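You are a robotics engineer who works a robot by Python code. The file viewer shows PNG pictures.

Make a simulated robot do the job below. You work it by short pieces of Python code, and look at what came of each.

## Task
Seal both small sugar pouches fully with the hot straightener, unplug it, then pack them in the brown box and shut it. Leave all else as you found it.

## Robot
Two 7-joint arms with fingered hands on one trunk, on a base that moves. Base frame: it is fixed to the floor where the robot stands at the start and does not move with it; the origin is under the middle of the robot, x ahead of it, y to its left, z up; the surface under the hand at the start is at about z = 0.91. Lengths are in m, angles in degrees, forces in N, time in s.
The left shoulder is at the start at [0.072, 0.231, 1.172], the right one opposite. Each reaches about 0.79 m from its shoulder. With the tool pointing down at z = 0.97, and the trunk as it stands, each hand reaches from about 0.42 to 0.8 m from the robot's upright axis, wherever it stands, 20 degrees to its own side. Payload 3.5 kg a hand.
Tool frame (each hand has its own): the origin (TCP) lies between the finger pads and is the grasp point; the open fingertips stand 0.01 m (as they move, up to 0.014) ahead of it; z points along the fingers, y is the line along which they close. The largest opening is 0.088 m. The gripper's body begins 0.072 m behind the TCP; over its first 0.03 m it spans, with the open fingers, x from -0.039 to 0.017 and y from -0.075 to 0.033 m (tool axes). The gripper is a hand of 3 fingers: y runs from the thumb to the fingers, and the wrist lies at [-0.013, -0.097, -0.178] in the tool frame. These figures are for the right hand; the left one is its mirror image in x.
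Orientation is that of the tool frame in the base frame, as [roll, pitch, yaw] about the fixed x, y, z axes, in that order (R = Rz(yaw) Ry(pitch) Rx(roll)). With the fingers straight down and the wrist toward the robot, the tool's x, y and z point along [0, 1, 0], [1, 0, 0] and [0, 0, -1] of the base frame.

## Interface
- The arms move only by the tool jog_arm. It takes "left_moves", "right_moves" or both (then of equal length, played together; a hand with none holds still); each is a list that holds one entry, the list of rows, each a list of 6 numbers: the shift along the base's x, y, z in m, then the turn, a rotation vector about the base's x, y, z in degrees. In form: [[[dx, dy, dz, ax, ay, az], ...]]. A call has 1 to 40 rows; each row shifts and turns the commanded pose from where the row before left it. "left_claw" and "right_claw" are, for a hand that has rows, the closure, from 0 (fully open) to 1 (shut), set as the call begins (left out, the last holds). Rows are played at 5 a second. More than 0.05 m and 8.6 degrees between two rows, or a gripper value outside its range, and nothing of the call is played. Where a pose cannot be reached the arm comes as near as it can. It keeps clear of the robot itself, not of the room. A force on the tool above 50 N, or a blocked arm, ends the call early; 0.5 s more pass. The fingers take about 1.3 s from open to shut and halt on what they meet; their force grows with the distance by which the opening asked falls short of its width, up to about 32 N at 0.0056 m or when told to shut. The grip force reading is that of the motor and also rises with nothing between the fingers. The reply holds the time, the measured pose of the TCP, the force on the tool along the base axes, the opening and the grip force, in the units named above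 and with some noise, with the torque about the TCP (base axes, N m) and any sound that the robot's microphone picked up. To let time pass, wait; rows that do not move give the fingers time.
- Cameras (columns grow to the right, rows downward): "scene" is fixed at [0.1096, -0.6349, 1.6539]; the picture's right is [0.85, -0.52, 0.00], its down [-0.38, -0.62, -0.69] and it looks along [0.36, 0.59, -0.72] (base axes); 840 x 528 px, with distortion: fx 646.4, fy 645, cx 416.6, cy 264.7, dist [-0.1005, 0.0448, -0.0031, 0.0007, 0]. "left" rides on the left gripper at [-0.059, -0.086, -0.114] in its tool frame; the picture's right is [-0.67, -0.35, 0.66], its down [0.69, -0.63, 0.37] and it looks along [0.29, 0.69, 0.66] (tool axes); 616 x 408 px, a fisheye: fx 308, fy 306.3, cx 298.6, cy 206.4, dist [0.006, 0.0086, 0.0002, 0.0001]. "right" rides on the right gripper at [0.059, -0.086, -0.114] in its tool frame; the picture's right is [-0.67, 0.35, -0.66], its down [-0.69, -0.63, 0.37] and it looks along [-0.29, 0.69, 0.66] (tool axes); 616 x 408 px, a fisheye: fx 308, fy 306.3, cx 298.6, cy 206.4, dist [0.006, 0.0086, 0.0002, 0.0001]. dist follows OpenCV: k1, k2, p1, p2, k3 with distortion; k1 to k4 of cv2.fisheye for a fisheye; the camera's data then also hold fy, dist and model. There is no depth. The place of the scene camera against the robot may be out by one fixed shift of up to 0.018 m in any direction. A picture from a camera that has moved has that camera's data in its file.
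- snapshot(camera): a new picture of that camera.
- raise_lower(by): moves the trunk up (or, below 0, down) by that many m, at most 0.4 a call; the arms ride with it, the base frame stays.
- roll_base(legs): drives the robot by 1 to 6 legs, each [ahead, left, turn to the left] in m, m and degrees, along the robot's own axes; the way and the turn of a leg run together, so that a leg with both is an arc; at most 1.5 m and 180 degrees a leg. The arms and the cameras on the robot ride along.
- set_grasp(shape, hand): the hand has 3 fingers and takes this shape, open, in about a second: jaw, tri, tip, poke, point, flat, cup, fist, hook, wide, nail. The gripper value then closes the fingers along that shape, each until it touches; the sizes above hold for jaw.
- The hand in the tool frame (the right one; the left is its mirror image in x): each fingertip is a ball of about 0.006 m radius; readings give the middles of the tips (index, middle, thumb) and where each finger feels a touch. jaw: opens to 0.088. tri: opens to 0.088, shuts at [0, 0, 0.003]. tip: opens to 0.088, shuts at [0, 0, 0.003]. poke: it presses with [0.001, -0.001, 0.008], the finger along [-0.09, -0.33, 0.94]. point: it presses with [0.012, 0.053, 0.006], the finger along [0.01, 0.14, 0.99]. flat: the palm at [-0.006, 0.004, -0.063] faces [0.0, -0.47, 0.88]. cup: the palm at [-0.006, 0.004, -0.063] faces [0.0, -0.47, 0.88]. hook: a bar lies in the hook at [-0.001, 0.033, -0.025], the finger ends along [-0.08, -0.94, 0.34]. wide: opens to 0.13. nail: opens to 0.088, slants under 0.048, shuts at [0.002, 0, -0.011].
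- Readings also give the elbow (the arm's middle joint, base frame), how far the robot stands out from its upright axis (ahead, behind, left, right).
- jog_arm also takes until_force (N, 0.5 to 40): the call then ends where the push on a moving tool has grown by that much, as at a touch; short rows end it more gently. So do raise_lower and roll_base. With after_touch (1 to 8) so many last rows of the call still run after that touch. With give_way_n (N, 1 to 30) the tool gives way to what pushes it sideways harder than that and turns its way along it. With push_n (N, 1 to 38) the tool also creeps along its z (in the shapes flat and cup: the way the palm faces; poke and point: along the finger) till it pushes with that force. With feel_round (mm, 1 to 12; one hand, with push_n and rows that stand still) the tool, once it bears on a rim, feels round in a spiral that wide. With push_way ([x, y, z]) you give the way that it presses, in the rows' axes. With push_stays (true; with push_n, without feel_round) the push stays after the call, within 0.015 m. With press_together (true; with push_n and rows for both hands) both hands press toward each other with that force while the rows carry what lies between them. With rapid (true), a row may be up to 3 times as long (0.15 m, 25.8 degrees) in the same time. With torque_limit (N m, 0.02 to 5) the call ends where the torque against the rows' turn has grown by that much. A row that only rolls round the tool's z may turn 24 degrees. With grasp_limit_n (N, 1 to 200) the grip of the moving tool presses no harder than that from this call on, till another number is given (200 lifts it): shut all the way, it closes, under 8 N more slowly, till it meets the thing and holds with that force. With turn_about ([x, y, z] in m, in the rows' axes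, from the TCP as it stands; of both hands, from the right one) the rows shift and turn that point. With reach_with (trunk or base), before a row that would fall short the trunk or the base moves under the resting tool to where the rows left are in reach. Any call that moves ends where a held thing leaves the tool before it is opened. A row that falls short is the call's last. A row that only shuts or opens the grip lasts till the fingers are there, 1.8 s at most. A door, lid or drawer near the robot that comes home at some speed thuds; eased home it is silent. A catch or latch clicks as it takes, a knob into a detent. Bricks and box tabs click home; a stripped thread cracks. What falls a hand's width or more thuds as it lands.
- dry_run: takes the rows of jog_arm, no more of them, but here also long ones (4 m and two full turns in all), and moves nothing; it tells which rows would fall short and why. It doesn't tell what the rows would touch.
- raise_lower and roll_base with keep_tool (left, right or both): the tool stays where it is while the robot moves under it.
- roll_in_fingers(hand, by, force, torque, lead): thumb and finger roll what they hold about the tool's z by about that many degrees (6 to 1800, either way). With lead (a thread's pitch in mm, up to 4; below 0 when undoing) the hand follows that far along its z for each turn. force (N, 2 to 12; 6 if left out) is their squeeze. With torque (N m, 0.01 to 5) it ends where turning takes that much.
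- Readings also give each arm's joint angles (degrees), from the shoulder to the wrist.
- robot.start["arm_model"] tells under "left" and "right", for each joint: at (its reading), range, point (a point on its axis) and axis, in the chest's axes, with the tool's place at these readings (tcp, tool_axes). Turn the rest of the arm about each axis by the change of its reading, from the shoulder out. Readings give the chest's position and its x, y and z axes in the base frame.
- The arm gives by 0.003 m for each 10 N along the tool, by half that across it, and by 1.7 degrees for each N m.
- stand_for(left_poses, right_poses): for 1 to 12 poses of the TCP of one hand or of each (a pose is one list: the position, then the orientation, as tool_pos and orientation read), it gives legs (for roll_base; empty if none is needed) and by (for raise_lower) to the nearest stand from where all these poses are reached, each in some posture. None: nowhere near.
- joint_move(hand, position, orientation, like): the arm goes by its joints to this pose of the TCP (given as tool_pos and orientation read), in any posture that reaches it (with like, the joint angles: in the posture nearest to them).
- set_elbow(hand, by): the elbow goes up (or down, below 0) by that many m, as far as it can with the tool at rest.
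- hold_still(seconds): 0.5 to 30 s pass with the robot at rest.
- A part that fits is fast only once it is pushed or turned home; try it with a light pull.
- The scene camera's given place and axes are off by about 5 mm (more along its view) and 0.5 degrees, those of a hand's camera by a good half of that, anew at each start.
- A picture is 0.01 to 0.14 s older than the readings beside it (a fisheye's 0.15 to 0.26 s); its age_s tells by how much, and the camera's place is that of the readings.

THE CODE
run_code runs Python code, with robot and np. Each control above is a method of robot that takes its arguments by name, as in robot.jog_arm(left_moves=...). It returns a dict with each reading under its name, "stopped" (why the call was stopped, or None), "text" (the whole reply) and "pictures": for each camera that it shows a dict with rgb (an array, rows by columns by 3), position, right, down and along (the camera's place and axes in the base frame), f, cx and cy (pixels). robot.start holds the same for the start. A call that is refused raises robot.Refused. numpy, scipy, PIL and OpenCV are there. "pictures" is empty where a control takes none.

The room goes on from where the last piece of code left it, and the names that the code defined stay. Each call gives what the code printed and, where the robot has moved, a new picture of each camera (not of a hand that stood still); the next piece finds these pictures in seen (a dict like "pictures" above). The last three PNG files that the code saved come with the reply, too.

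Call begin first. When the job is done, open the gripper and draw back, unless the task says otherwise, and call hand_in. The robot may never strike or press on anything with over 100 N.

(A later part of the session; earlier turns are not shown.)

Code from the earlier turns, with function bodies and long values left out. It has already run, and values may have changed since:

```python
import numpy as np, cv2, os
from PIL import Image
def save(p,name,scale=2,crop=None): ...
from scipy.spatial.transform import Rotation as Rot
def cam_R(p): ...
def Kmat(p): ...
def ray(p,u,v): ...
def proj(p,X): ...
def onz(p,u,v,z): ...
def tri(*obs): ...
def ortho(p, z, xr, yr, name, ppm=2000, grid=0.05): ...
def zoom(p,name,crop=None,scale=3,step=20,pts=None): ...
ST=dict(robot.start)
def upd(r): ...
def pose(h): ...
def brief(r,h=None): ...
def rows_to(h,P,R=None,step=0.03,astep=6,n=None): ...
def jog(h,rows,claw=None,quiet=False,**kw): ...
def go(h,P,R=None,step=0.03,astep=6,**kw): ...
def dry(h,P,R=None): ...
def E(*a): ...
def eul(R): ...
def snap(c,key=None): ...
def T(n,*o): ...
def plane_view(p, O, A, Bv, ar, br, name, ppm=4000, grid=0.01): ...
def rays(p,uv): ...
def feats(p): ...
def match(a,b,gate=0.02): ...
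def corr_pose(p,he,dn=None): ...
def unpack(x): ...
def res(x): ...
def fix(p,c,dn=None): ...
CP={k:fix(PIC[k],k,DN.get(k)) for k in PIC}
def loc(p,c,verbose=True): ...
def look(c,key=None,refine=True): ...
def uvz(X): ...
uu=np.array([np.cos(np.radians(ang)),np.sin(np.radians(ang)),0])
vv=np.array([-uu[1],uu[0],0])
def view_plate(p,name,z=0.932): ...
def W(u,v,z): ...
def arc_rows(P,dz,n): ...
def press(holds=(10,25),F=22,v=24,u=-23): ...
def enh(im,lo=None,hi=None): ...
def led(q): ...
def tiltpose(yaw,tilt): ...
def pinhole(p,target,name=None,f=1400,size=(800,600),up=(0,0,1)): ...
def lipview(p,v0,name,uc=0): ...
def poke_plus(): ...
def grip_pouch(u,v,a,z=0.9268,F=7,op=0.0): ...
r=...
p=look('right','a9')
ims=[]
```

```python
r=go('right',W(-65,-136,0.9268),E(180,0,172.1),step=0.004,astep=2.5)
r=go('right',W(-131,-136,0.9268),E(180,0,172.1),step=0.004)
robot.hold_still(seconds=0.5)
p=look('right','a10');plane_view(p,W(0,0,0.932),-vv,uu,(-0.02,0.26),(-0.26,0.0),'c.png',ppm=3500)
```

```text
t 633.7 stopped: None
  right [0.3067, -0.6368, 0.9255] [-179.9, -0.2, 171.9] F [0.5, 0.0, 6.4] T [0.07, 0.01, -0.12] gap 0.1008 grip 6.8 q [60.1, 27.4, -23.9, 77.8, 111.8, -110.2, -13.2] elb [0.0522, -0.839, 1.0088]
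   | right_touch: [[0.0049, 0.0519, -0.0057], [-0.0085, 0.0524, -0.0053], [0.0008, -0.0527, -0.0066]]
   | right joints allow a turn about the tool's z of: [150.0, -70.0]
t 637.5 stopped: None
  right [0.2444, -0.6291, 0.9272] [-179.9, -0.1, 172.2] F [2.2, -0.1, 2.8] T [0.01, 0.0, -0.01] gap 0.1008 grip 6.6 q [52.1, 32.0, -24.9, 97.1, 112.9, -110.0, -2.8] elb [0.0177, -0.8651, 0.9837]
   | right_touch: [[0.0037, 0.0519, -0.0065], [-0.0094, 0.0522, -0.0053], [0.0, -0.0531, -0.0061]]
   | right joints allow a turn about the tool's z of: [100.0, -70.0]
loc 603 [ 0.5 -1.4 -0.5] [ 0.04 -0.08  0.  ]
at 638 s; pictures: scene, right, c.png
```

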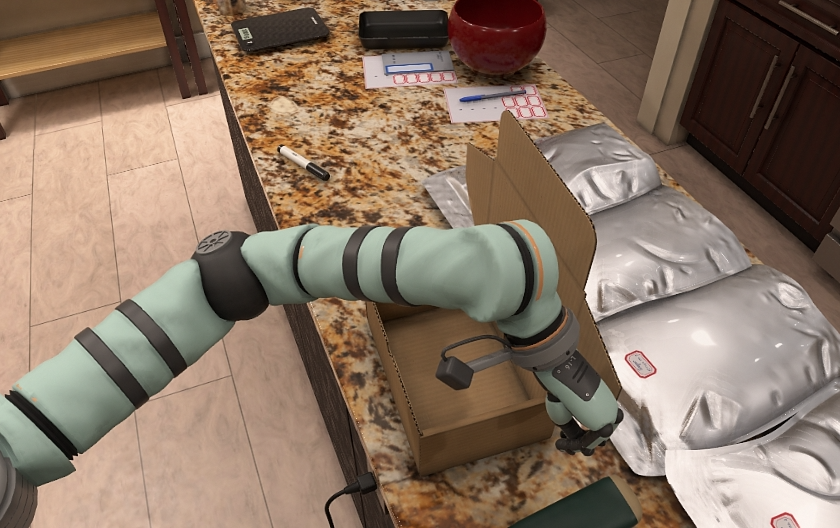

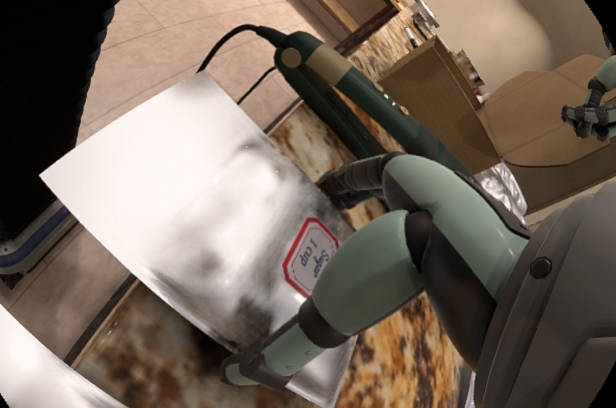

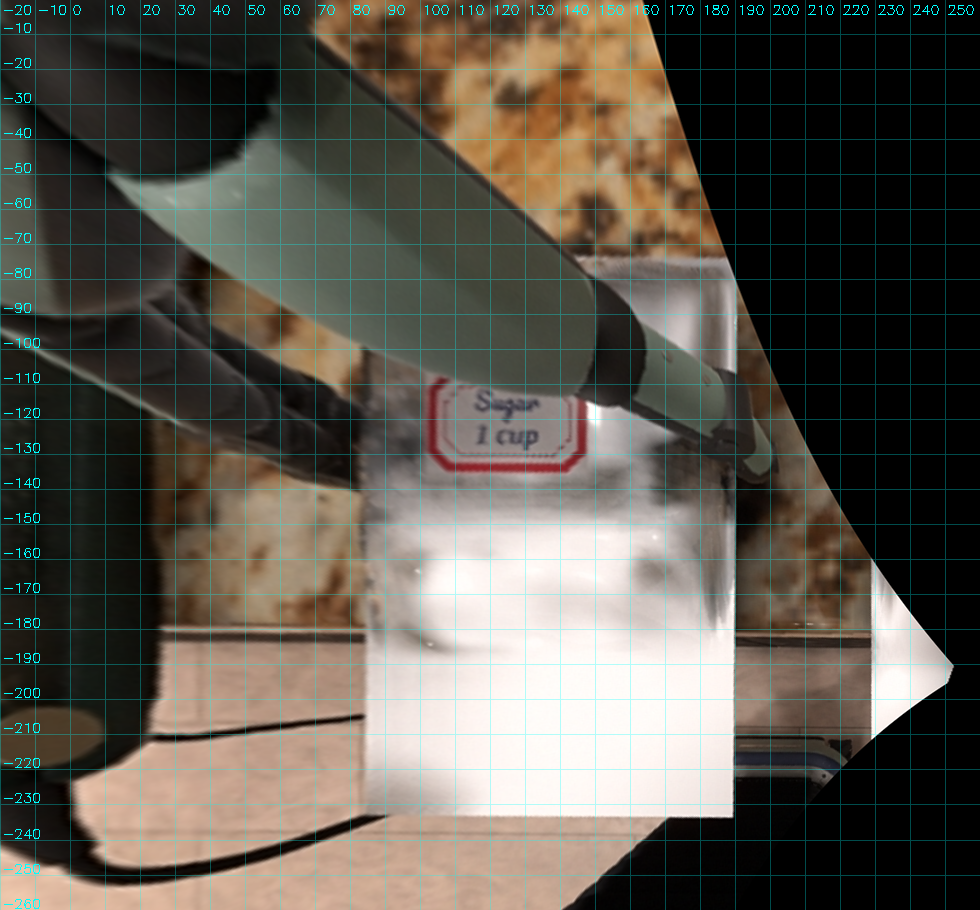

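```python
r=jog('right',[[0]*6]*4,claw=0.06,quiet=True)
r=go('right',W(-131,-136,0.99),E(180,0,172.1),step=0.01,quiet=True)
r=go('right',W(-131,-160,1.08),E(180,0,150),step=0.02,quiet=True)
r=go('left',W(-120,100,1.16),E(180,0,50),step=0.02)
robot.hold_still(seconds=0.5)
ps=fix(snap('scene','s3'),'s');CP['s3']=ps
a=zoom(ps,None,crop=(310,440,410,528),scale=7,step=10)
b=zoom(CP['a8'],None,crop=(280,20,380,108),scale=7,step=10)
Image.fromarray(np.hstack([enh(a,0,200),enh(b,0,200)])).save('a.png')
```

```text
t 645.4 stopped: None
  left [0.2863, -0.3955, 1.1616] [180.0, -0.3, 50.1] F [0.9, -0.6, 0.3] T [-0.03, 0.01, 0.0] gap 0.0001 grip 32.2 q [95.6, 72.7, -53.0, 110.8, 118.6, -91.6, 59.6] elb [0.1146, -0.073, 1.2417]
   | left joints allow a turn about the tool's z of: [70.0, -110.0]
at 646 s; pictures: scene, right, left, a.png
```

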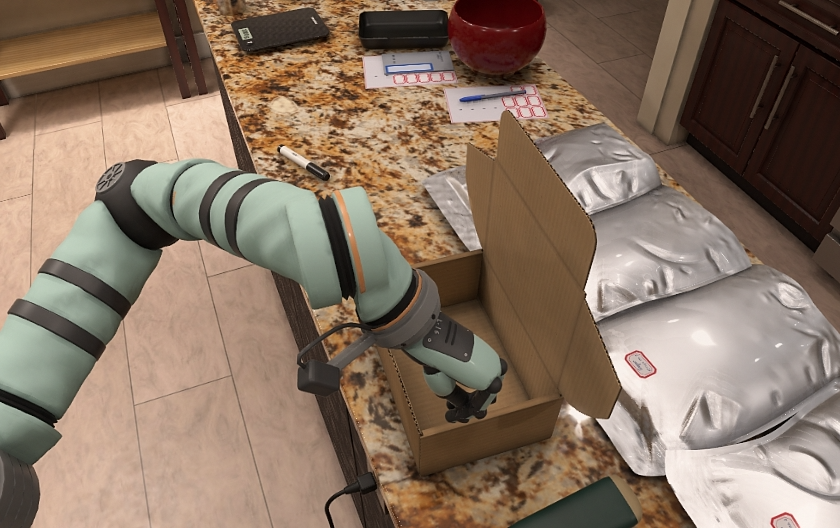

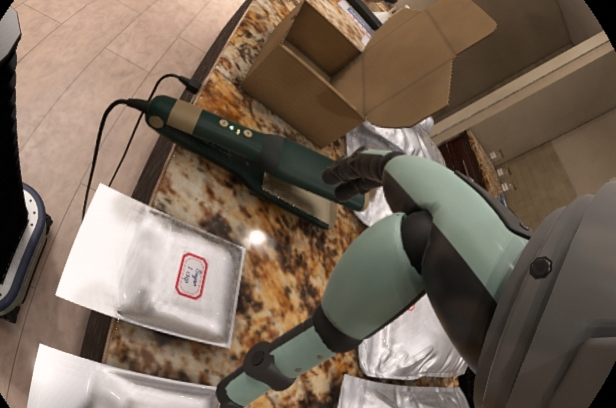

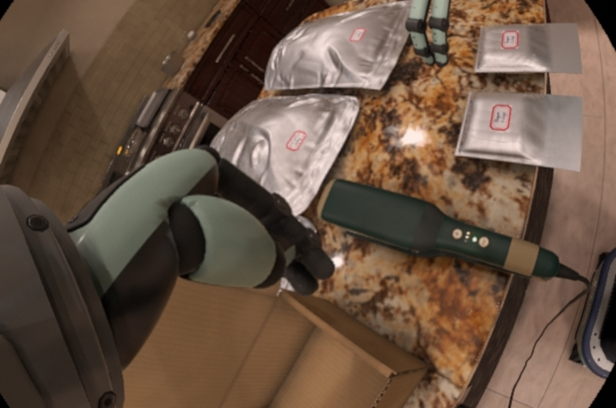

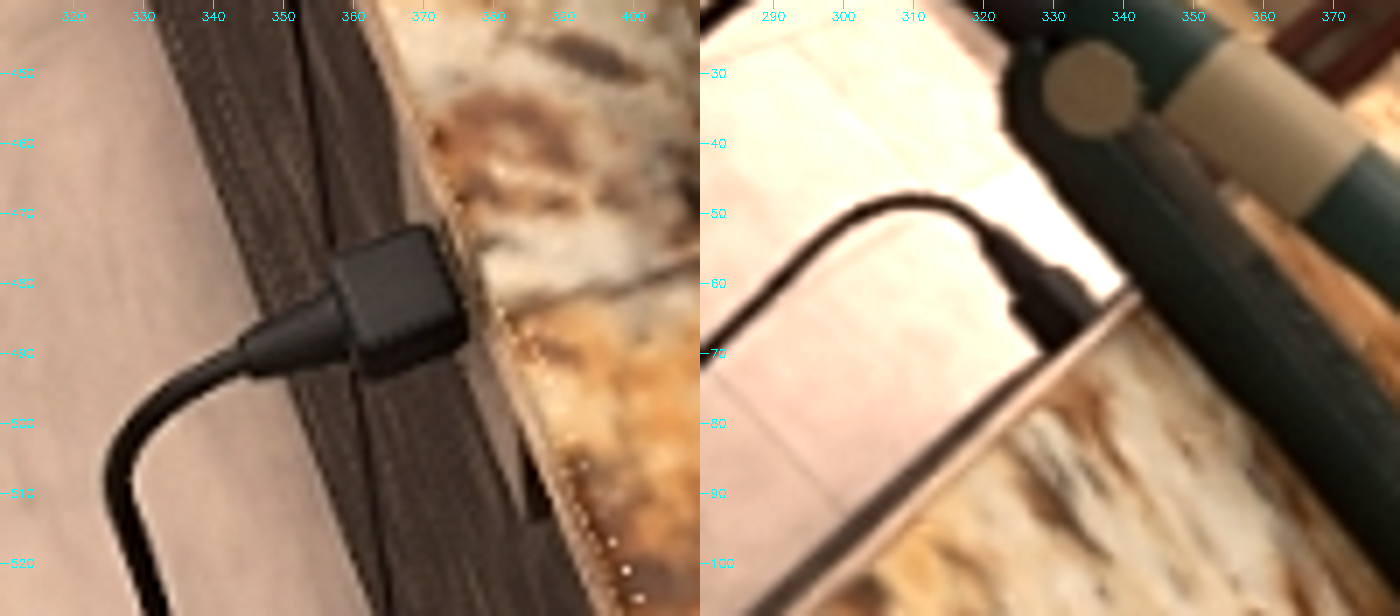

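```python
pr=look('right','a11')
r=robot.roll_base(legs=[[-0.2,0,0]]);brief(r);print(r['robot x, y, heading'])
X,e=tri((CP['s3'],344.5,490.5),(CP['a8'],320.5,53.5));print(X,e,uvz(X))
X,e=tri((CP['s3'],359,485),(CP['a8'],327,61));print(X,e,uvz(X))
```

```text
loc 1005 [ 1.5 -0.3 -1.8] [ 0.02 -0.02 -0.01]
t 648.1 stopped: None
  left [0.0886, -0.3661, 1.1614] [-179.9, -0.1, 49.9] F [0.6, -0.7, 0.4] T [0.0, -0.02, -0.02] gap 0.0001 grip 32.3 q [95.6, 72.5, -53.0, 110.5, 118.8, -91.6, 59.4] elb [-0.0849, -0.0485, 1.2432]
  right [0.0416, -0.6239, 1.0793] [-179.9, 0.2, 149.9] F [-0.6, -0.3, 0.9] T [0.01, 0.01, 0.01] gap 0.1224 grip 0.1 q [68.1, 46.6, -24.5, 106.0, 120.8, -109.7, 30.3] elb [-0.1605, -0.8831, 1.0901]
[-0.4193, -0.4491, -8.3]
[ 0.2145 -0.2504  0.8102] [[0.3, -0.1], [-0.2, -0.1]] [-210.9  234.5  810.2]
[ 0.235  -0.2531  0.8097] [[-0.1, 0.0], [0.0, 0.0]] [-190.2  234.6  809.7]
at 648 s; pictures: scene, right, left
```

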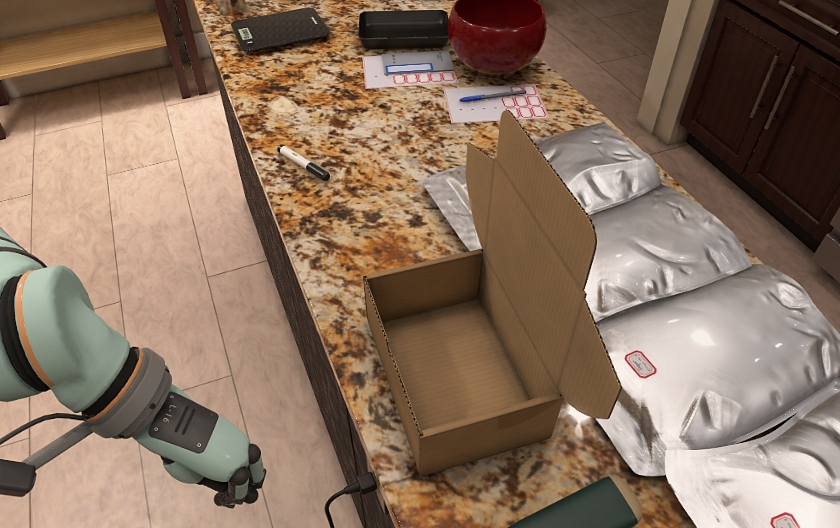

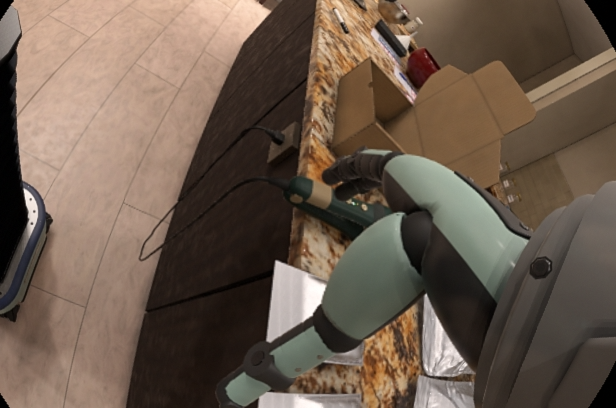

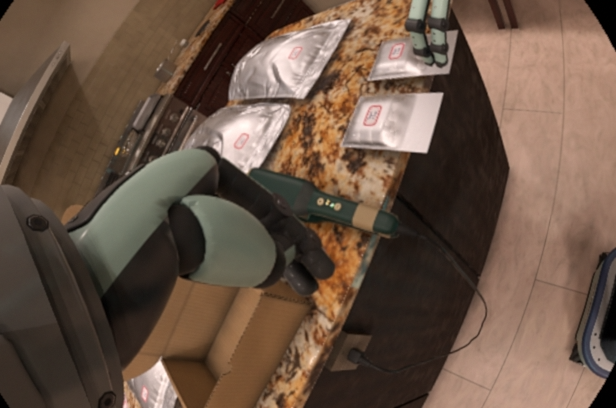

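```python
ez=np.array([0,0,1.])
def RZY(z,y):
    z=np.array(z,float);z/=np.linalg.norm(z);y=np.array(y,float);y-=z*(y@z);y/=np.linalg.norm(y)
    return Rot.from_matrix(np.c_[np.cross(y,z),y,z])
def P6(P,R): return list(map(float,np.r_[P,R.as_euler('xyz',degrees=True)]))
t=np.radians(42)
RPL=RZY(np.cos(t)*uu-np.sin(t)*ez,vv)
print(eul(RPL))
print(robot.stand_for(left_poses=[P6(W(-182,234.5,0.81),RPL),P6(W(-280,234.5,0.85),RPL),P6(W(-280,400,0.98),RPL),P6(W(-90,560,0.925),RPL)])['text'])
def path_rows(h,wps):
    P,R=pose(h);rows=[]
    for P2,R2 in wps:
        rows.append(list(map(float,np.r_[P2-P,(R2*R.inv()).as_rotvec(degrees=True)])));P,R=P2,R2
    return rows
def dryp(h,wps):
    r=robot.dry_run(**{h+'_moves':[path_rows(h,wps)]});print(r['text']);return r
dryp('left',[(W(-290,234.5,1.0),RPL),(W(-280,234.5,0.87),RPL),(W(-182,234.5,0.81),RPL),(W(-280,234.5,0.81),RPL),(W(-280,400,0.98),RPL),(W(-90,560,0.98),RPL),(W(-90,560,0.925),RPL)]);
```

```text
[-179.99999999999997, 47.99999999999999, 172.1]
legs: [[0.075, 0.15, 0.0]]
by: 0.0
every row is in reach
left fingertips at the last pose, as now bent (base frame): [[0.379, 0.048, 0.929], [0.371, 0.049, 0.92], [0.376, 0.073, 0.929]]
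at 648 s; pictures: scene
```

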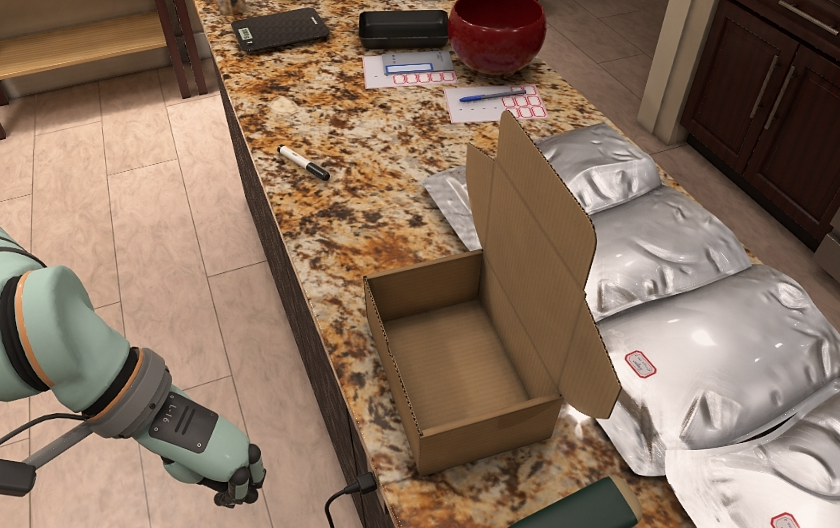

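```python
r=robot.roll_base(legs=[[0,0.12,0]]);upd(r);print(r['robot x, y, heading'])
r=go('left',W(-330,260,1.08),RPL,step=0.02,astep=6,claw=0.35,grasp_limit_n=200)
r=go('left',W(-275,234.5,0.895),RPL,step=0.02)
robot.hold_still(seconds=0.5)
p=look('left','pl1');zoom(p,'a.png',scale=2,step=40,pts=[W(-190,234.5,0.81),W(-211,234.5,0.81)])
```

```text
[-0.4004, -0.3319, -8.7]
t 653.3 stopped: None
  left [0.1044, -0.2232, 1.1134] [164.5, 28.6, 115.8] F [-0.1, -0.2, 0.8] T [0.0, -0.01, -0.01] gap 0.0585 grip 0.0 q [97.0, 73.9, -67.9, 138.0, 91.1, -119.8, 172.7] elb [-0.0663, 0.0754, 1.2378]
   | left hand out of reach, approached as far as the arm can: row 14 (row 14: joint 7 at its end (1 is at the shoulder); short by 0.004 m and 5.0 degrees)
   | left joints allow a turn about the tool's z of: [80.0, 0.0]
t 654.6 stopped: None
  left [0.1057, -0.2226, 1.1097] [164.8, 29.2, 115.9] F [0.7, -0.1, 0.2] T [0.0, -0.03, 0.0] gap 0.0585 grip 0.1 q [94.5, 73.9, -64.6, 138.1, 91.3, -120.9, 172.5] elb [-0.0672, 0.0776, 1.226]
   | left hand out of reach, approached as far as the arm can: row 1 (row 1: joint 7 at its end (1 is at the shoulder); short by 0.017 m and 4.0 degrees)
   | left joints allow a turn about the tool's z of: [80.0, 0.0]
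loc 711 [-0.4 -0.5 -0.7] [0.05 0.01 0.08]
at 655 s; pictures: scene, right, left, a.png
```

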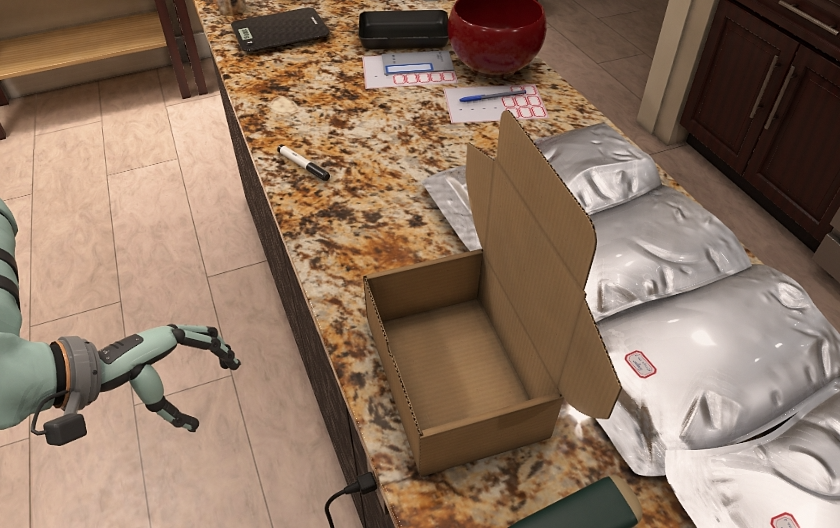

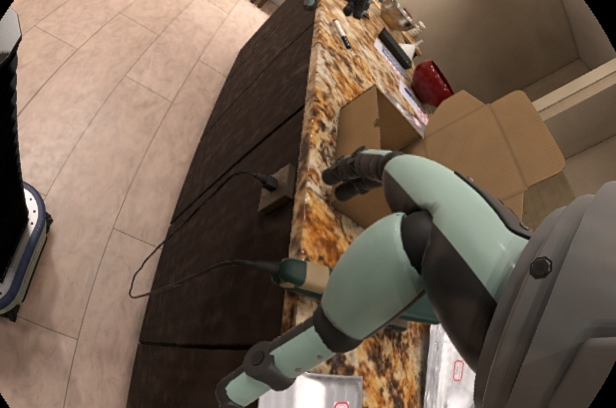

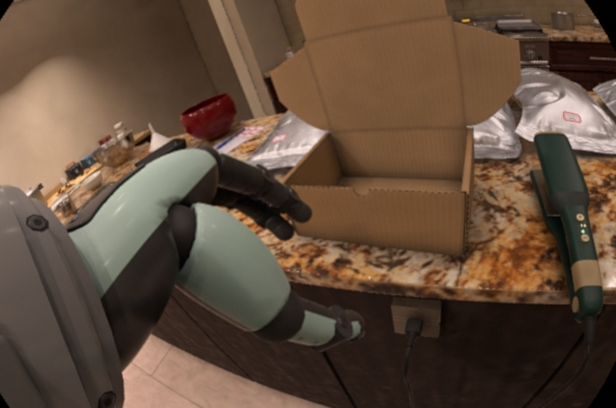

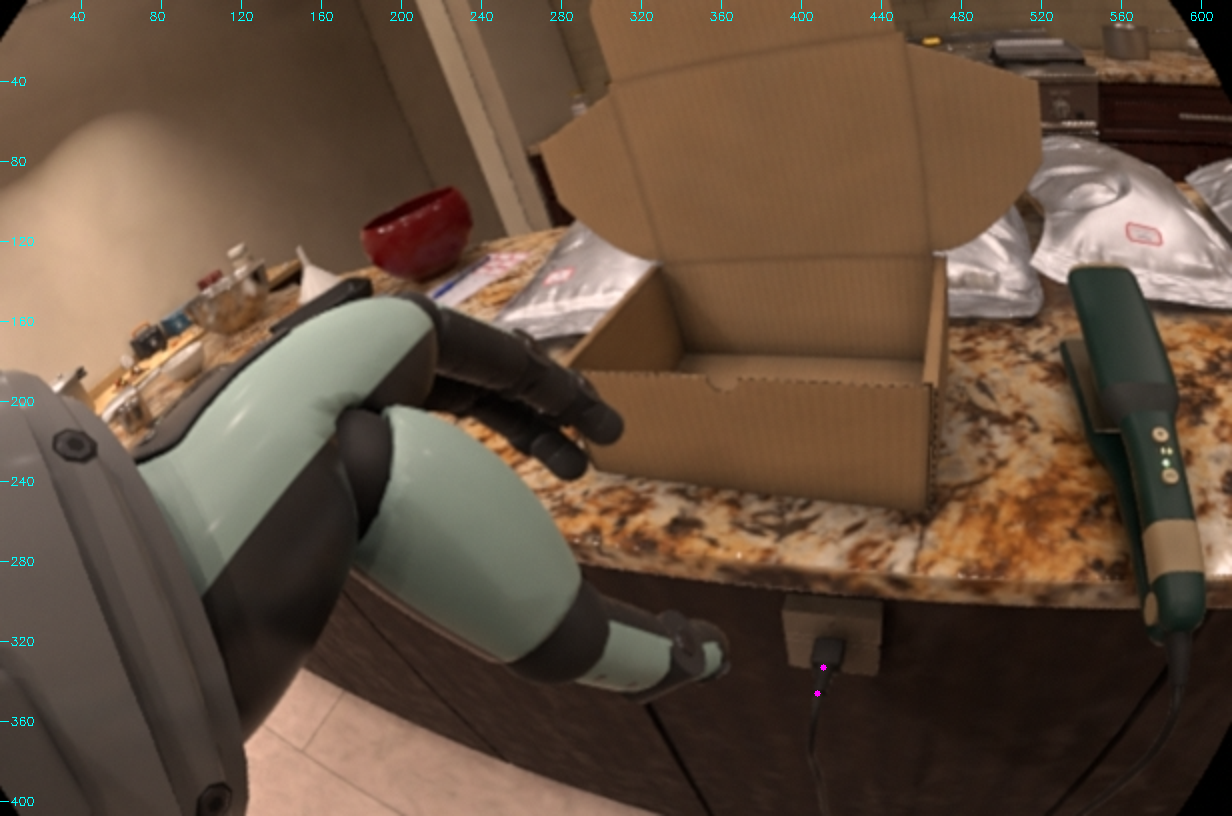

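```python
from scipy.optimize import least_squares
AM=robot.start['arm_model']
def chest(): return np.array(ST['chest position']),np.array(ST['chest axes']).T
def fk(h,q,C=None):
    m=AM[h];Rr=np.eye(3);t=np.zeros(3);pts=[]
    for i in range(7):
        a=np.array(m['axis'][i]);p=np.array(m['point'][i])
        pts.append(Rr@p+t)
        Ri=Rot.from_rotvec(a/np.linalg.norm(a)*np.radians(q[i]-m['at'][i])).as_matrix()
        t=Rr@(p-Ri@p)+t;Rr=Rr@Ri
    c,Rc=C or chest()
    return c+Rc@(Rr@np.array(m['tcp'])+t),Rot.from_matrix(Rc@Rr@np.array(m['tool_axes']).T),[c+Rc@x for x in pts]
def ik(h,P,R,q0,C=None,w=0.0003):
    rg=np.array(AM[h]['range']);lo=rg[:,0]+4;hi=rg[:,1]-4;q0=np.clip(q0,lo+.1,hi-.1)
    def f(q):
        p,r,_=fk(h,q,C);return np.r_[(p-P)*10,(r*R.inv()).as_rotvec()*2,w*(q-q0)]
    s=least_squares(f,q0,bounds=(lo,hi),max_nfev=60)
    return s.x,np.linalg.norm(s.fun[:6])
def iks(h,P,R,n=14,C=None):
    rg=np.array(AM[h]['range']);out=[];rs=np.random.RandomState(0)
    for k in range(n):
        q0=np.array(ST[h+'_joint angles']) if k==0 else rg[:,0]+(rg[:,1]-rg[:,0])*(0.15+0.7*rs.rand(7))
        q,e=ik(h,P,R,q0,C,w=0.0001)
        if e<0.01: out.append(q);print(np.round(q),'elbow',np.round(uvz(fk(h,q,C)[2][3])),'margin',round(min((q-rg[:,0]).min(),(rg[:,1]-q).min())))
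    return out
print(AM['left']['range'])
p_,r_,pts=fk('left',ST['left_joint angles']);print(p_,eul(r_),pose('left')[0],[np.round(uvz(x)) for x in pts])
for tdeg,sg in [(42,1),(42,-1),(20,-1)]:
    t=np.radians(tdeg);print(tdeg,sg);iks('left',W(-182,234.5,0.81),RZY(np.cos(t)*uu-np.sin(t)*ez,sg*vv),n=8)
```

```text
[[-66.0, 170.0], [-23.0, 147.0], [-147.0, 147.0], [2.0, 144.0], [-164.0, 164.0], [-164.0, 164.0], [-172.0, 172.0]]
[ 0.1044 -0.2206  1.1132] [164.70941203436237, 29.40992783111252, 115.96831937930098] [ 0.1057 -0.2226  1.1097] [array([-755.,  245., 1143.]), array([-732.,  306., 1160.]), array([-678.,  377., 1179.]), array([-532.,  523., 1228.]), array([-499.,  433., 1236.]), array([-487.,  239., 1234.]), array([-441.,  250., 1205.])]
42 1
[  40.    2.  -21.   73.  -10. -102.  168.] elbow [-570.  283.  898.] margin 4
[ 38. -19.   8.  73. -46. -79. 146.] elbow [-604.  195.  902.] margin 4
[ 39.  -2. -15.  73. -17. -98. 163.] elbow [-578.  267.  894.] margin 9
[ 70.  28. -81.  74. 158. 116. -40.] elbow [-465.  364. 1025.] margin 6
[ 38.  -5. -11.  73. -22. -95. 160.] elbow [-584.  255.  893.] margin 12
[  64.   27.  -72.   74.   48. -118. -148.] elbow [-478.  365. 1000.] margin 24
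[ 37. -18.   6.  73. -44. -80. 147.] elbow [-602.  200.  900.] margin 5
[ 38. -19.   8.  73. -46. -79. 146.] elbow [-604.  195.  902.] margin 4
42 -1
[ 73.  55. -93.  83. -27.  -0.  51.] elbow [-494.  483. 1094.] margin 54
[  40.   38.  -31.   82. -122.   43.   82.] elbow [-564.  458.  949.] margin 42
[ 73.  55. -93.  83. -36.  -0.  60.] elbow [-494.  483. 1094.] margin 54
[ 52.  50. -58.  82.  85. -22. -71.] elbow [-533.  490. 1016.] margin 62
[ 39.  36. -29.  81.  79. -45. -77.] elbow [-566.  452.  942.] margin 59
[ 37.  -4.  24.  81.  61. -87. -94.] elbow [-584.  279.  889.] margin 19
20 -1
[  85.   48. -125.   84.  -52.  -49.  103.] elbow [-464.  443. 1119.] margin 22
[  28.   29.  -21.   83. -114.   27.   54.] elbow [-614.  431.  898.] margin 50
[ 58.  53. -81.  84. -70. -20.  77.] elbow [-525.  494. 1036.] margin 60
[ 40.  46. -50.  84.  43.  -3. -64.] elbow [-572.  487.  966.] margin 60
[  29.   31.  -24.   83.   80.  -24. -112.] elbow [-610.  439.  904.] margin 54
[  29.   -7.   23.   83.   70.  -67. -128.] elbow [-626.  273.  868.] margin 16
at 655 s; pictures: none, as the robot has not moved
```

```python
t=np.radians(42)
RPL=RZY(np.cos(t)*uu-np.sin(t)*ez,-vv);print(eul(RPL))
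dryp('left',[(W(-330,260,1.08),E(180,0,50)),(W(-310,260,1.0),RPL),(W(-270,234.5,0.89),RPL),(W(-182,234.5,0.81),RPL),(W(-280,234.5,0.81),RPL),(W(-280,400,0.98),RPL),(W(-90,520,0.98),RPL),(W(-90,520,0.925),RPL)]);
```

```text
[180.0, -47.99999999999999, -7.900000000000005]
left hand would fall short: row 7, 8 (row 7: the arm is stretched; short by 0.018 m and 0.0 degrees; the last pose is in reach with the trunk moved by -0.05 m; with reach_with the robot looks for a place from which the rows are in reach)
left fingertips at the last pose, as now bent (base frame): [[0.367, -0.019, 0.92], [0.377, -0.019, 0.931], [0.38, 0.051, 0.924]]
at 655 s; pictures: scene
```

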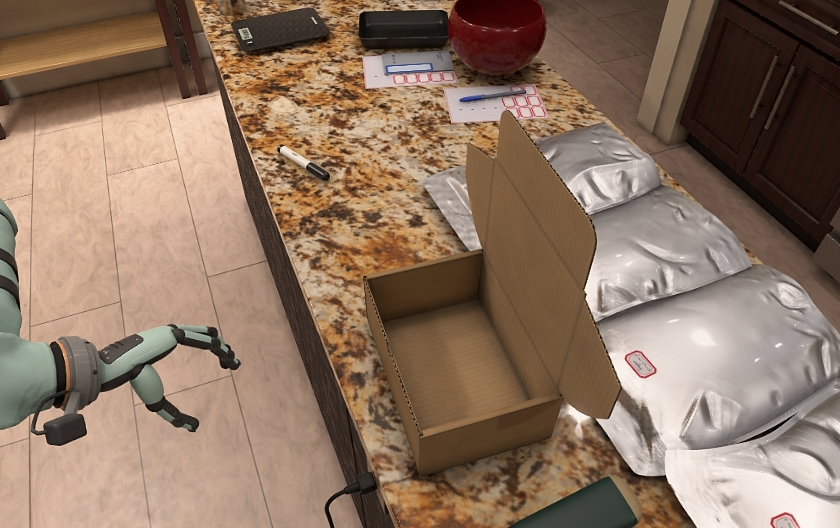

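```python
r=go('left',W(-360,260,1.08),E(180,0,50),step=0.02,astep=6,quiet=True)
r=robot.roll_base(legs=[[0.04,0.06,0]]);upd(r);print(r['robot x, y, heading'])
r=go('left',W(-320,260,1.0),RPL,step=0.02,astep=6)
r=go('left',W(-250,234.5,0.875),RPL,step=0.015)
robot.hold_still(seconds=0.5)
p=look('left','pl2');zoom(p,'a.png',scale=2,step=40,pts=[W(-190,234.5,0.81),W(-211,234.5,0.81)])
dryp('left',[(W(-182,234.5,0.81),RPL),(W(-280,234.5,0.81),RPL),(W(-280,400,0.98),RPL),(W(-90,520,0.98),RPL),(W(-90,520,0.925),RPL)]);
```

```text
[-0.3542, -0.2731, -8.7]
t 662.7 stopped: None
  left [0.1092, -0.2088, 0.9994] [179.9, -48.0, -7.4] F [0.2, 0.5, 0.2] T [-0.02, -0.01, 0.04] gap 0.0585 grip 0.1 q [57.6, 77.5, -49.6, 141.1, 59.7, -51.3, 0.2] elb [-0.0592, 0.1869, 1.1291]
   | left joints allow a turn about the tool's z of: [260.0, -20.0]
t 665.3 stopped: None
  left [0.1761, -0.2465, 0.8749] [179.9, -48.0, -8.0] F [-0.3, 0.0, 0.6] T [0.01, 0.0, 0.01] gap 0.0585 grip 0.1 q [50.3, 58.5, -58.1, 117.4, 43.6, -40.0, -12.8] elb [-0.0364, 0.1334, 1.0394]
   | left joints allow a turn about the tool's z of: [280.0, -90.0]
loc: no matches
every row is in reach
left fingertips at the last pose, as now bent (base frame): [[0.368, -0.019, 0.92], [0.378, -0.019, 0.931], [0.381, 0.051, 0.925]]
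at 666 s; pictures: scene, right, left, a.png
```

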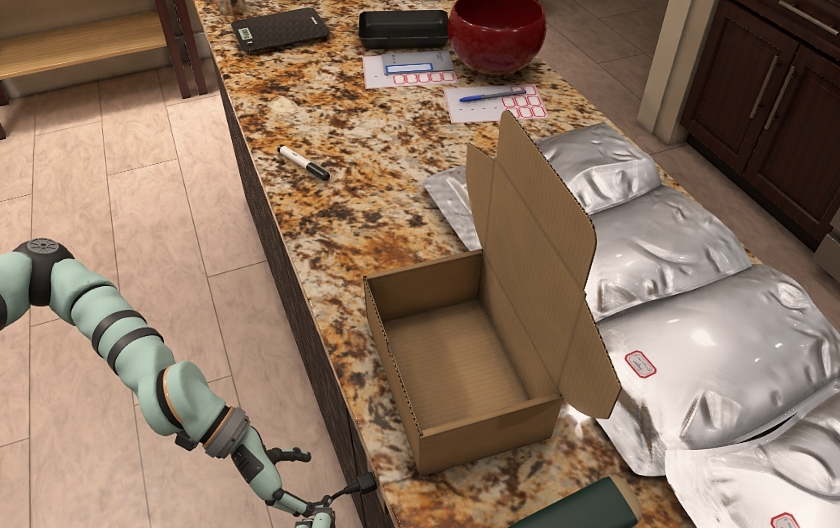

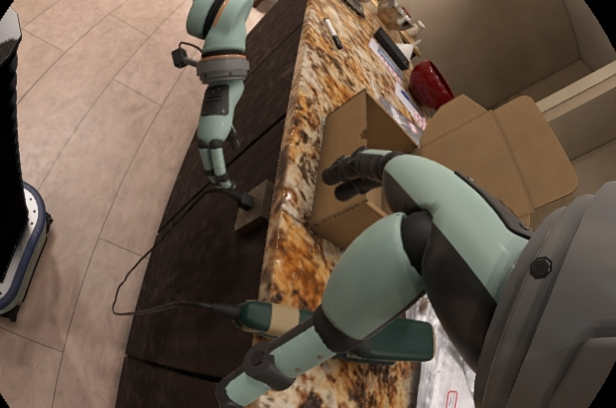

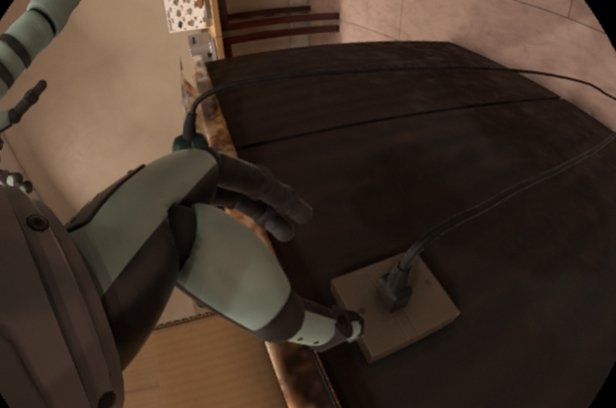

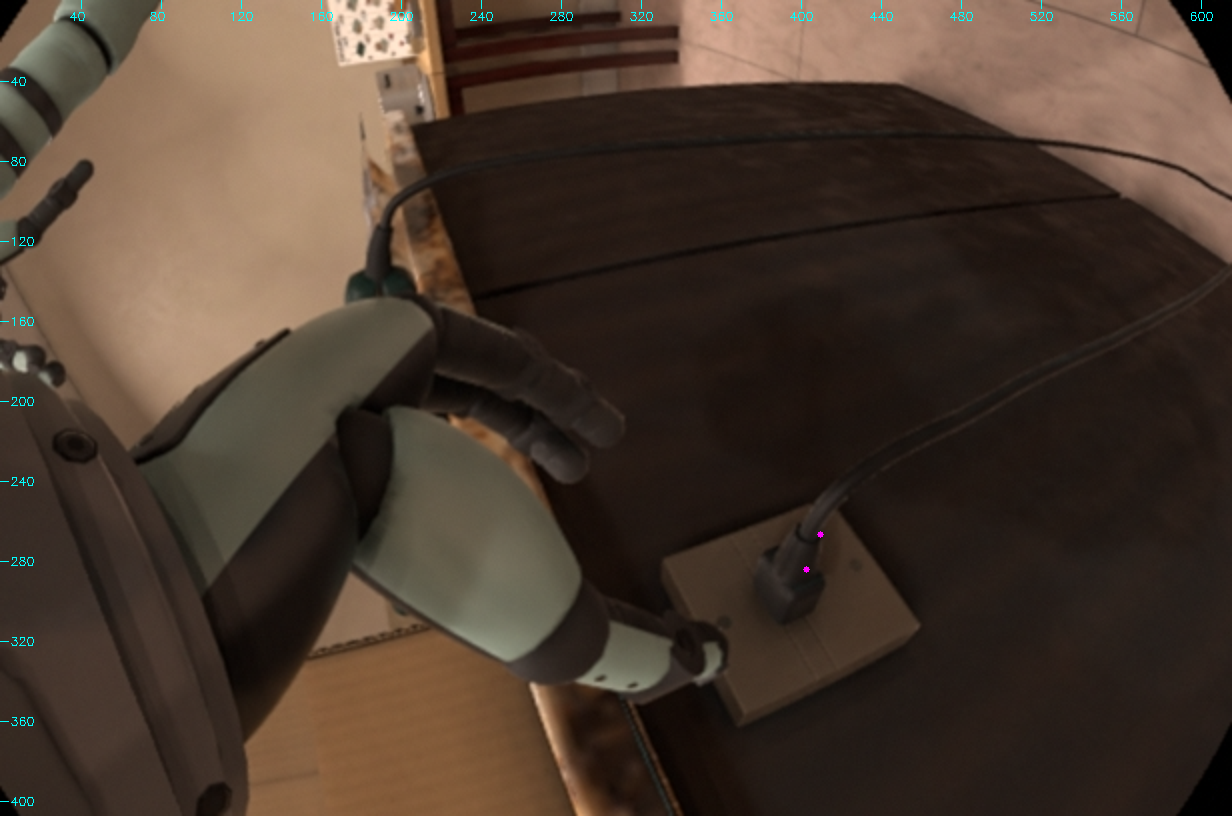

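```python
r=go('left',W(-205,300,0.83),RPL,step=0.015)
robot.hold_still(seconds=0.5)
p=look('left','pl3',refine=False);pr=look('right','pr3')
X=W(-185,234.5,0.812)
ims=[]
for k in ['pl2','pl3','pr3','s3']:
    u,v=proj(CP[k],X);u,v=int(u),int(v);print(k,u,v)
    ims.append(zoom(dict(CP[k],rgb=enh(CP[k]['rgb'],0,110)),None,crop=(u-40,v-40,u+40,v+40),scale=8,step=10))
Image.fromarray(np.vstack([np.hstack(ims[:2]),np.hstack(ims[2:])])).save('a.png')
```

```text
t 667.5 stopped: None
  left [0.2292, -0.1869, 0.8313] [179.7, -48.0, -7.9] F [-0.3, -0.7, 0.2] T [0.0, 0.02, 0.01] gap 0.0585 grip 0.1 q [54.7, 63.9, -68.8, 102.6, 50.3, -16.9, -30.0] elb [-0.0381, 0.1457, 1.0659]
   | left joints allow a turn about the tool's z of: [280.0, -80.0]
loc 669 [ 0.1 -1.5 -1.4] [ 0.06 -0.1   0.02]
pl2 398 288
pl3 305 200
pr3 242 199
s3 362 483
at 668 s; pictures: scene, left, a.png
```

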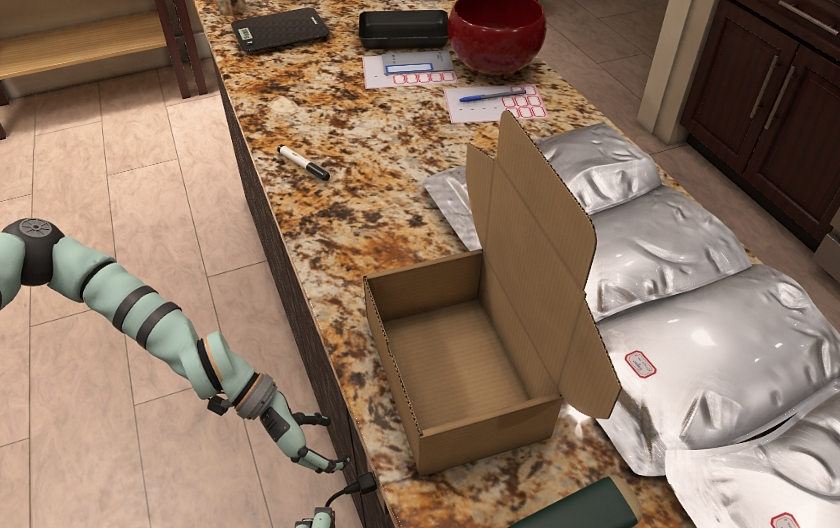

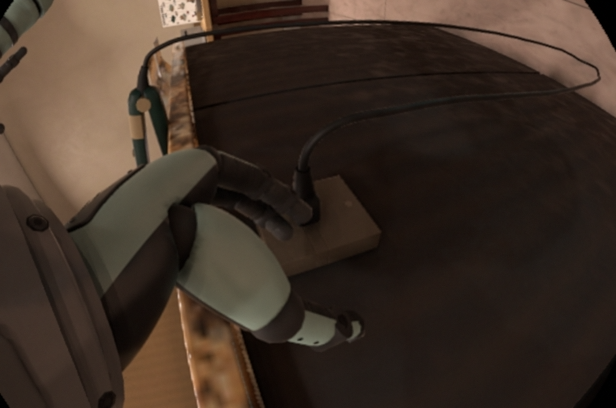

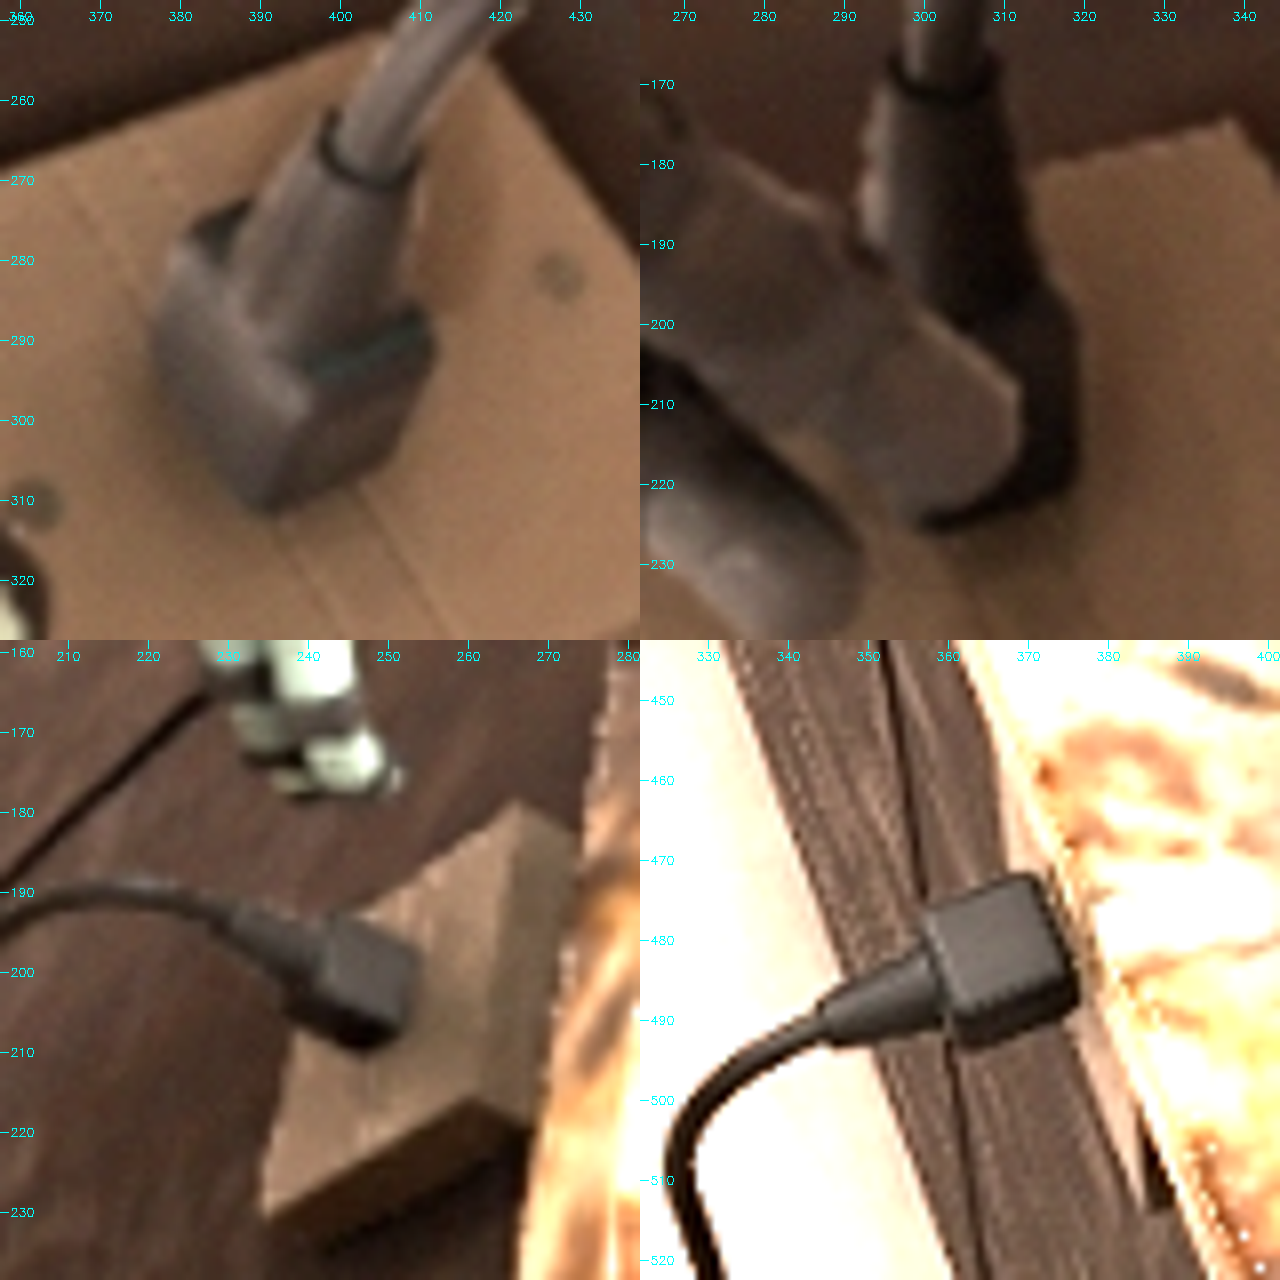

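```python
X,e=tri((CP['pl2'],403.7,265.3),(CP['pl3'],302.5,168.3),(CP['pr3'],229.8,193.3),(CP['s3'],344.2,491));print(uvz(X),e)
X,e=tri((CP['pl2'],403.7,265.3),(CP['pl3'],302.5,168.3));print('left only',uvz(X),e)
X,e=tri((CP['pl2'],416,253),(CP['pl3'],338.5,174.5),(CP['pr3'],234.3,230.5));print('plate corner',uvz(X),e)
X,e=tri((CP['pl2'],416,253),(CP['pl3'],338.5,174.5));print('plate corner',uvz(X),e)
def drawbox(im,p,crop,sc,lo,hi,col=(255,0,255)):
    c=[(a,b,d) for a in (lo[0],hi[0]) for b in (lo[1],hi[1]) for d in (lo[2],hi[2])]
    for i in range(8):
        for j in range(i):
            if sum(c[i][k]!=c[j][k] for k in range(3))==1:
                A=(proj(p,W(c[i][0],c[i][1],c[i][2]/1000))+.5-crop[:2])*sc;B=(proj(p,W(c[j][0],c[j][1],c[j][2]/1000))+.5-crop[:2])*sc
                cv2.line(im,tuple(A.astype(int)),tuple(B.astype(int)),col,1)
ims=[]
for k in ['pl2','pl3','pr3','s3']:
    u,v=proj(CP[k],W(-185,234.5,0.812));u,v=int(u),int(v);crop=np.array([u-40,v-40,u+40,v+40])
    im=zoom(dict(CP[k],rgb=enh(CP[k]['rgb'],0,110)),None,crop=tuple(crop),scale=8,step=10)
    drawbox(im,CP[k],crop,8,(-190,223,804),(-168,248,821));ims.append(im)
Image.fromarray(np.vstack([np.hstack(ims[:2]),np.hstack(ims[2:])])).save('a.png')
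```

```text
[-211.5  232.4  813.2] [[0.4, 0.4], [-0.7, -0.4], [-0.4, -0.1], [0.5, -0.1]]
left only [-210.2  231.3  812.4] [[0.1, -0.1], [-0.1, 0.1]]
plate corner [-168.   199.7  768.5] [[-1.0, -2.8], [0.9, 2.3], [0.1, -0.5]]
plate corner [-176.1  206.7  773.9] [[0.8, -0.8], [-0.8, 0.9]]
at 668 s; pictures: a.png
```

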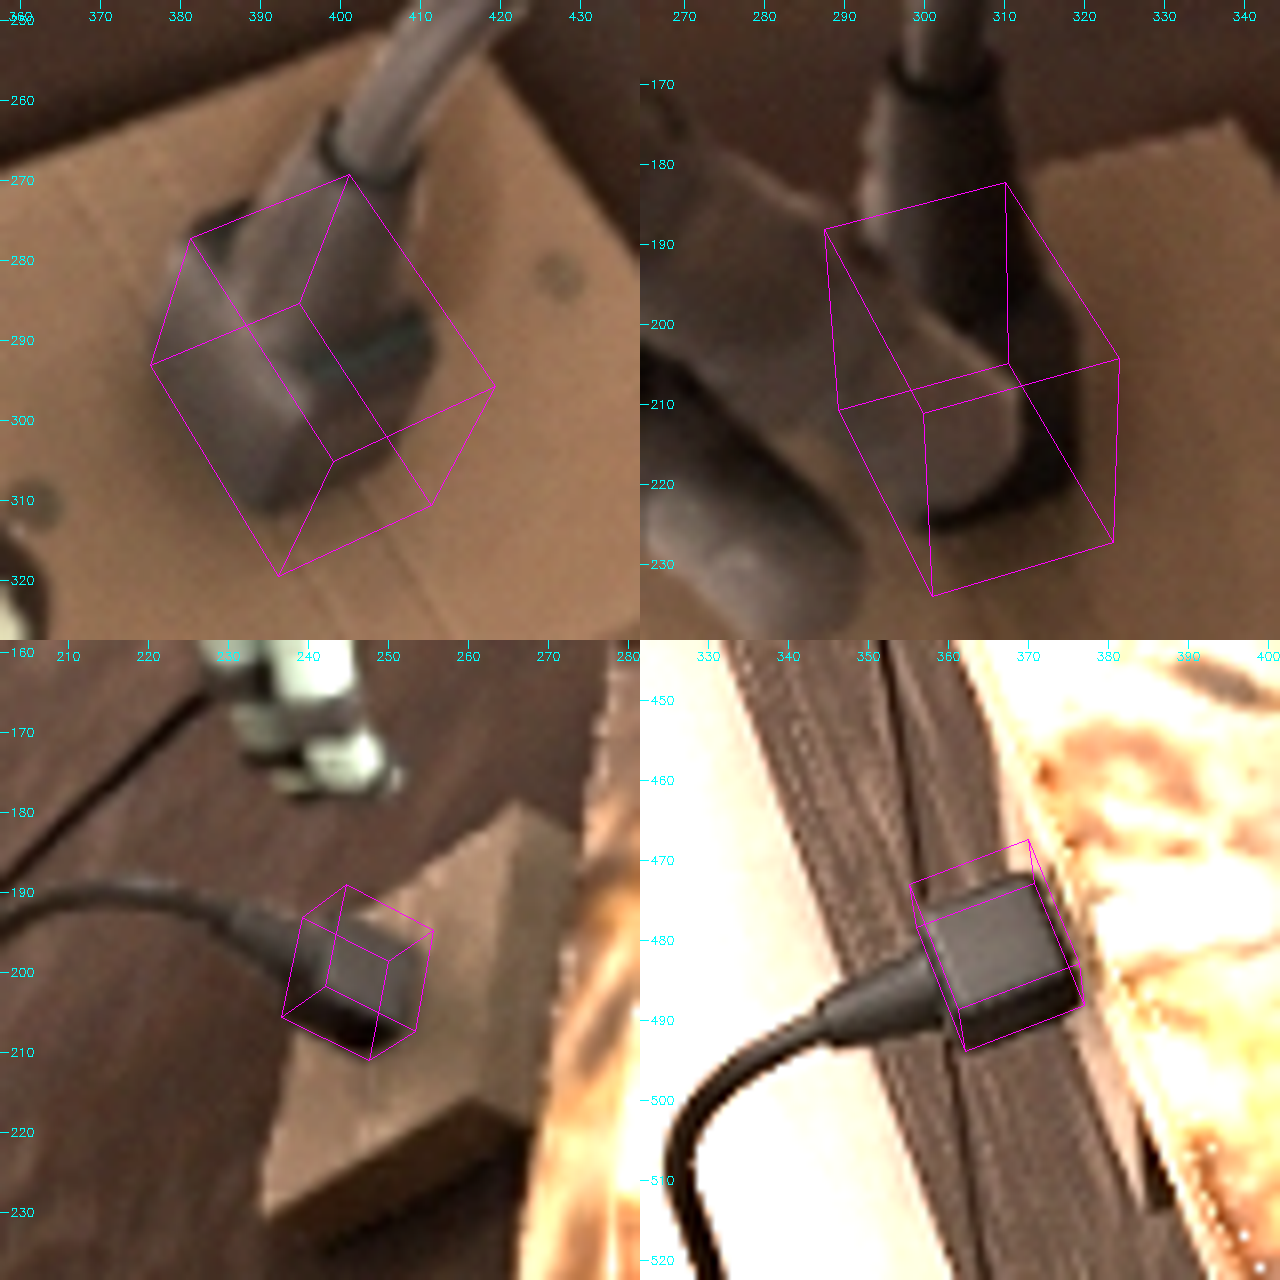

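```python
r=go('left',W(-228,300,0.862),RPL,step=0.015,quiet=True)
r=go('left',W(-228,232,0.858),RPL,step=0.015,quiet=True,claw=0.45)
r=go('left',W(-185,232,0.8145),RPL,step=0.006,until_force=4)
robot.hold_still(seconds=0.5)
p=look('left','pl4',refine=False);pr=look('right','pr4')
ims=[]
for k in ['pl4','pr4']:
    u,v=proj(CP[k],W(-185,234.5,0.812));u,v=int(u),int(v);w=80 if k=='pl4' else 40;crop=np.array([u-w,v-w,u+w,v+w])
    ims.append(zoom(dict(CP[k],rgb=enh(CP[k]['rgb'],0,130)),None,crop=tuple(crop),scale=320/w,step=20))
Image.fromarray(np.hstack(ims)).save('a.png');print(uvz(pose('left')[0]))
```

```text
t 673.3 stopped: None
  left [0.2403, -0.2582, 0.8134] [179.9, -47.7, -8.0] F [-0.5, -0.3, -0.4] T [-0.02, 0.01, 0.03] gap 0.0484 grip 0.0 q [55.6, 50.4, -66.6, 95.2, 45.1, -24.4, -24.7] elb [-0.0151, 0.0924, 1.0252]
   | left joints allow a turn about the tool's z of: [280.0, -70.0]
loc 678 [ 0.3 -1.5 -1.4] [ 0.05 -0.09  0.02]
[-184.3  230.3  813.4]
at 674 s; pictures: scene, left, a.png
```

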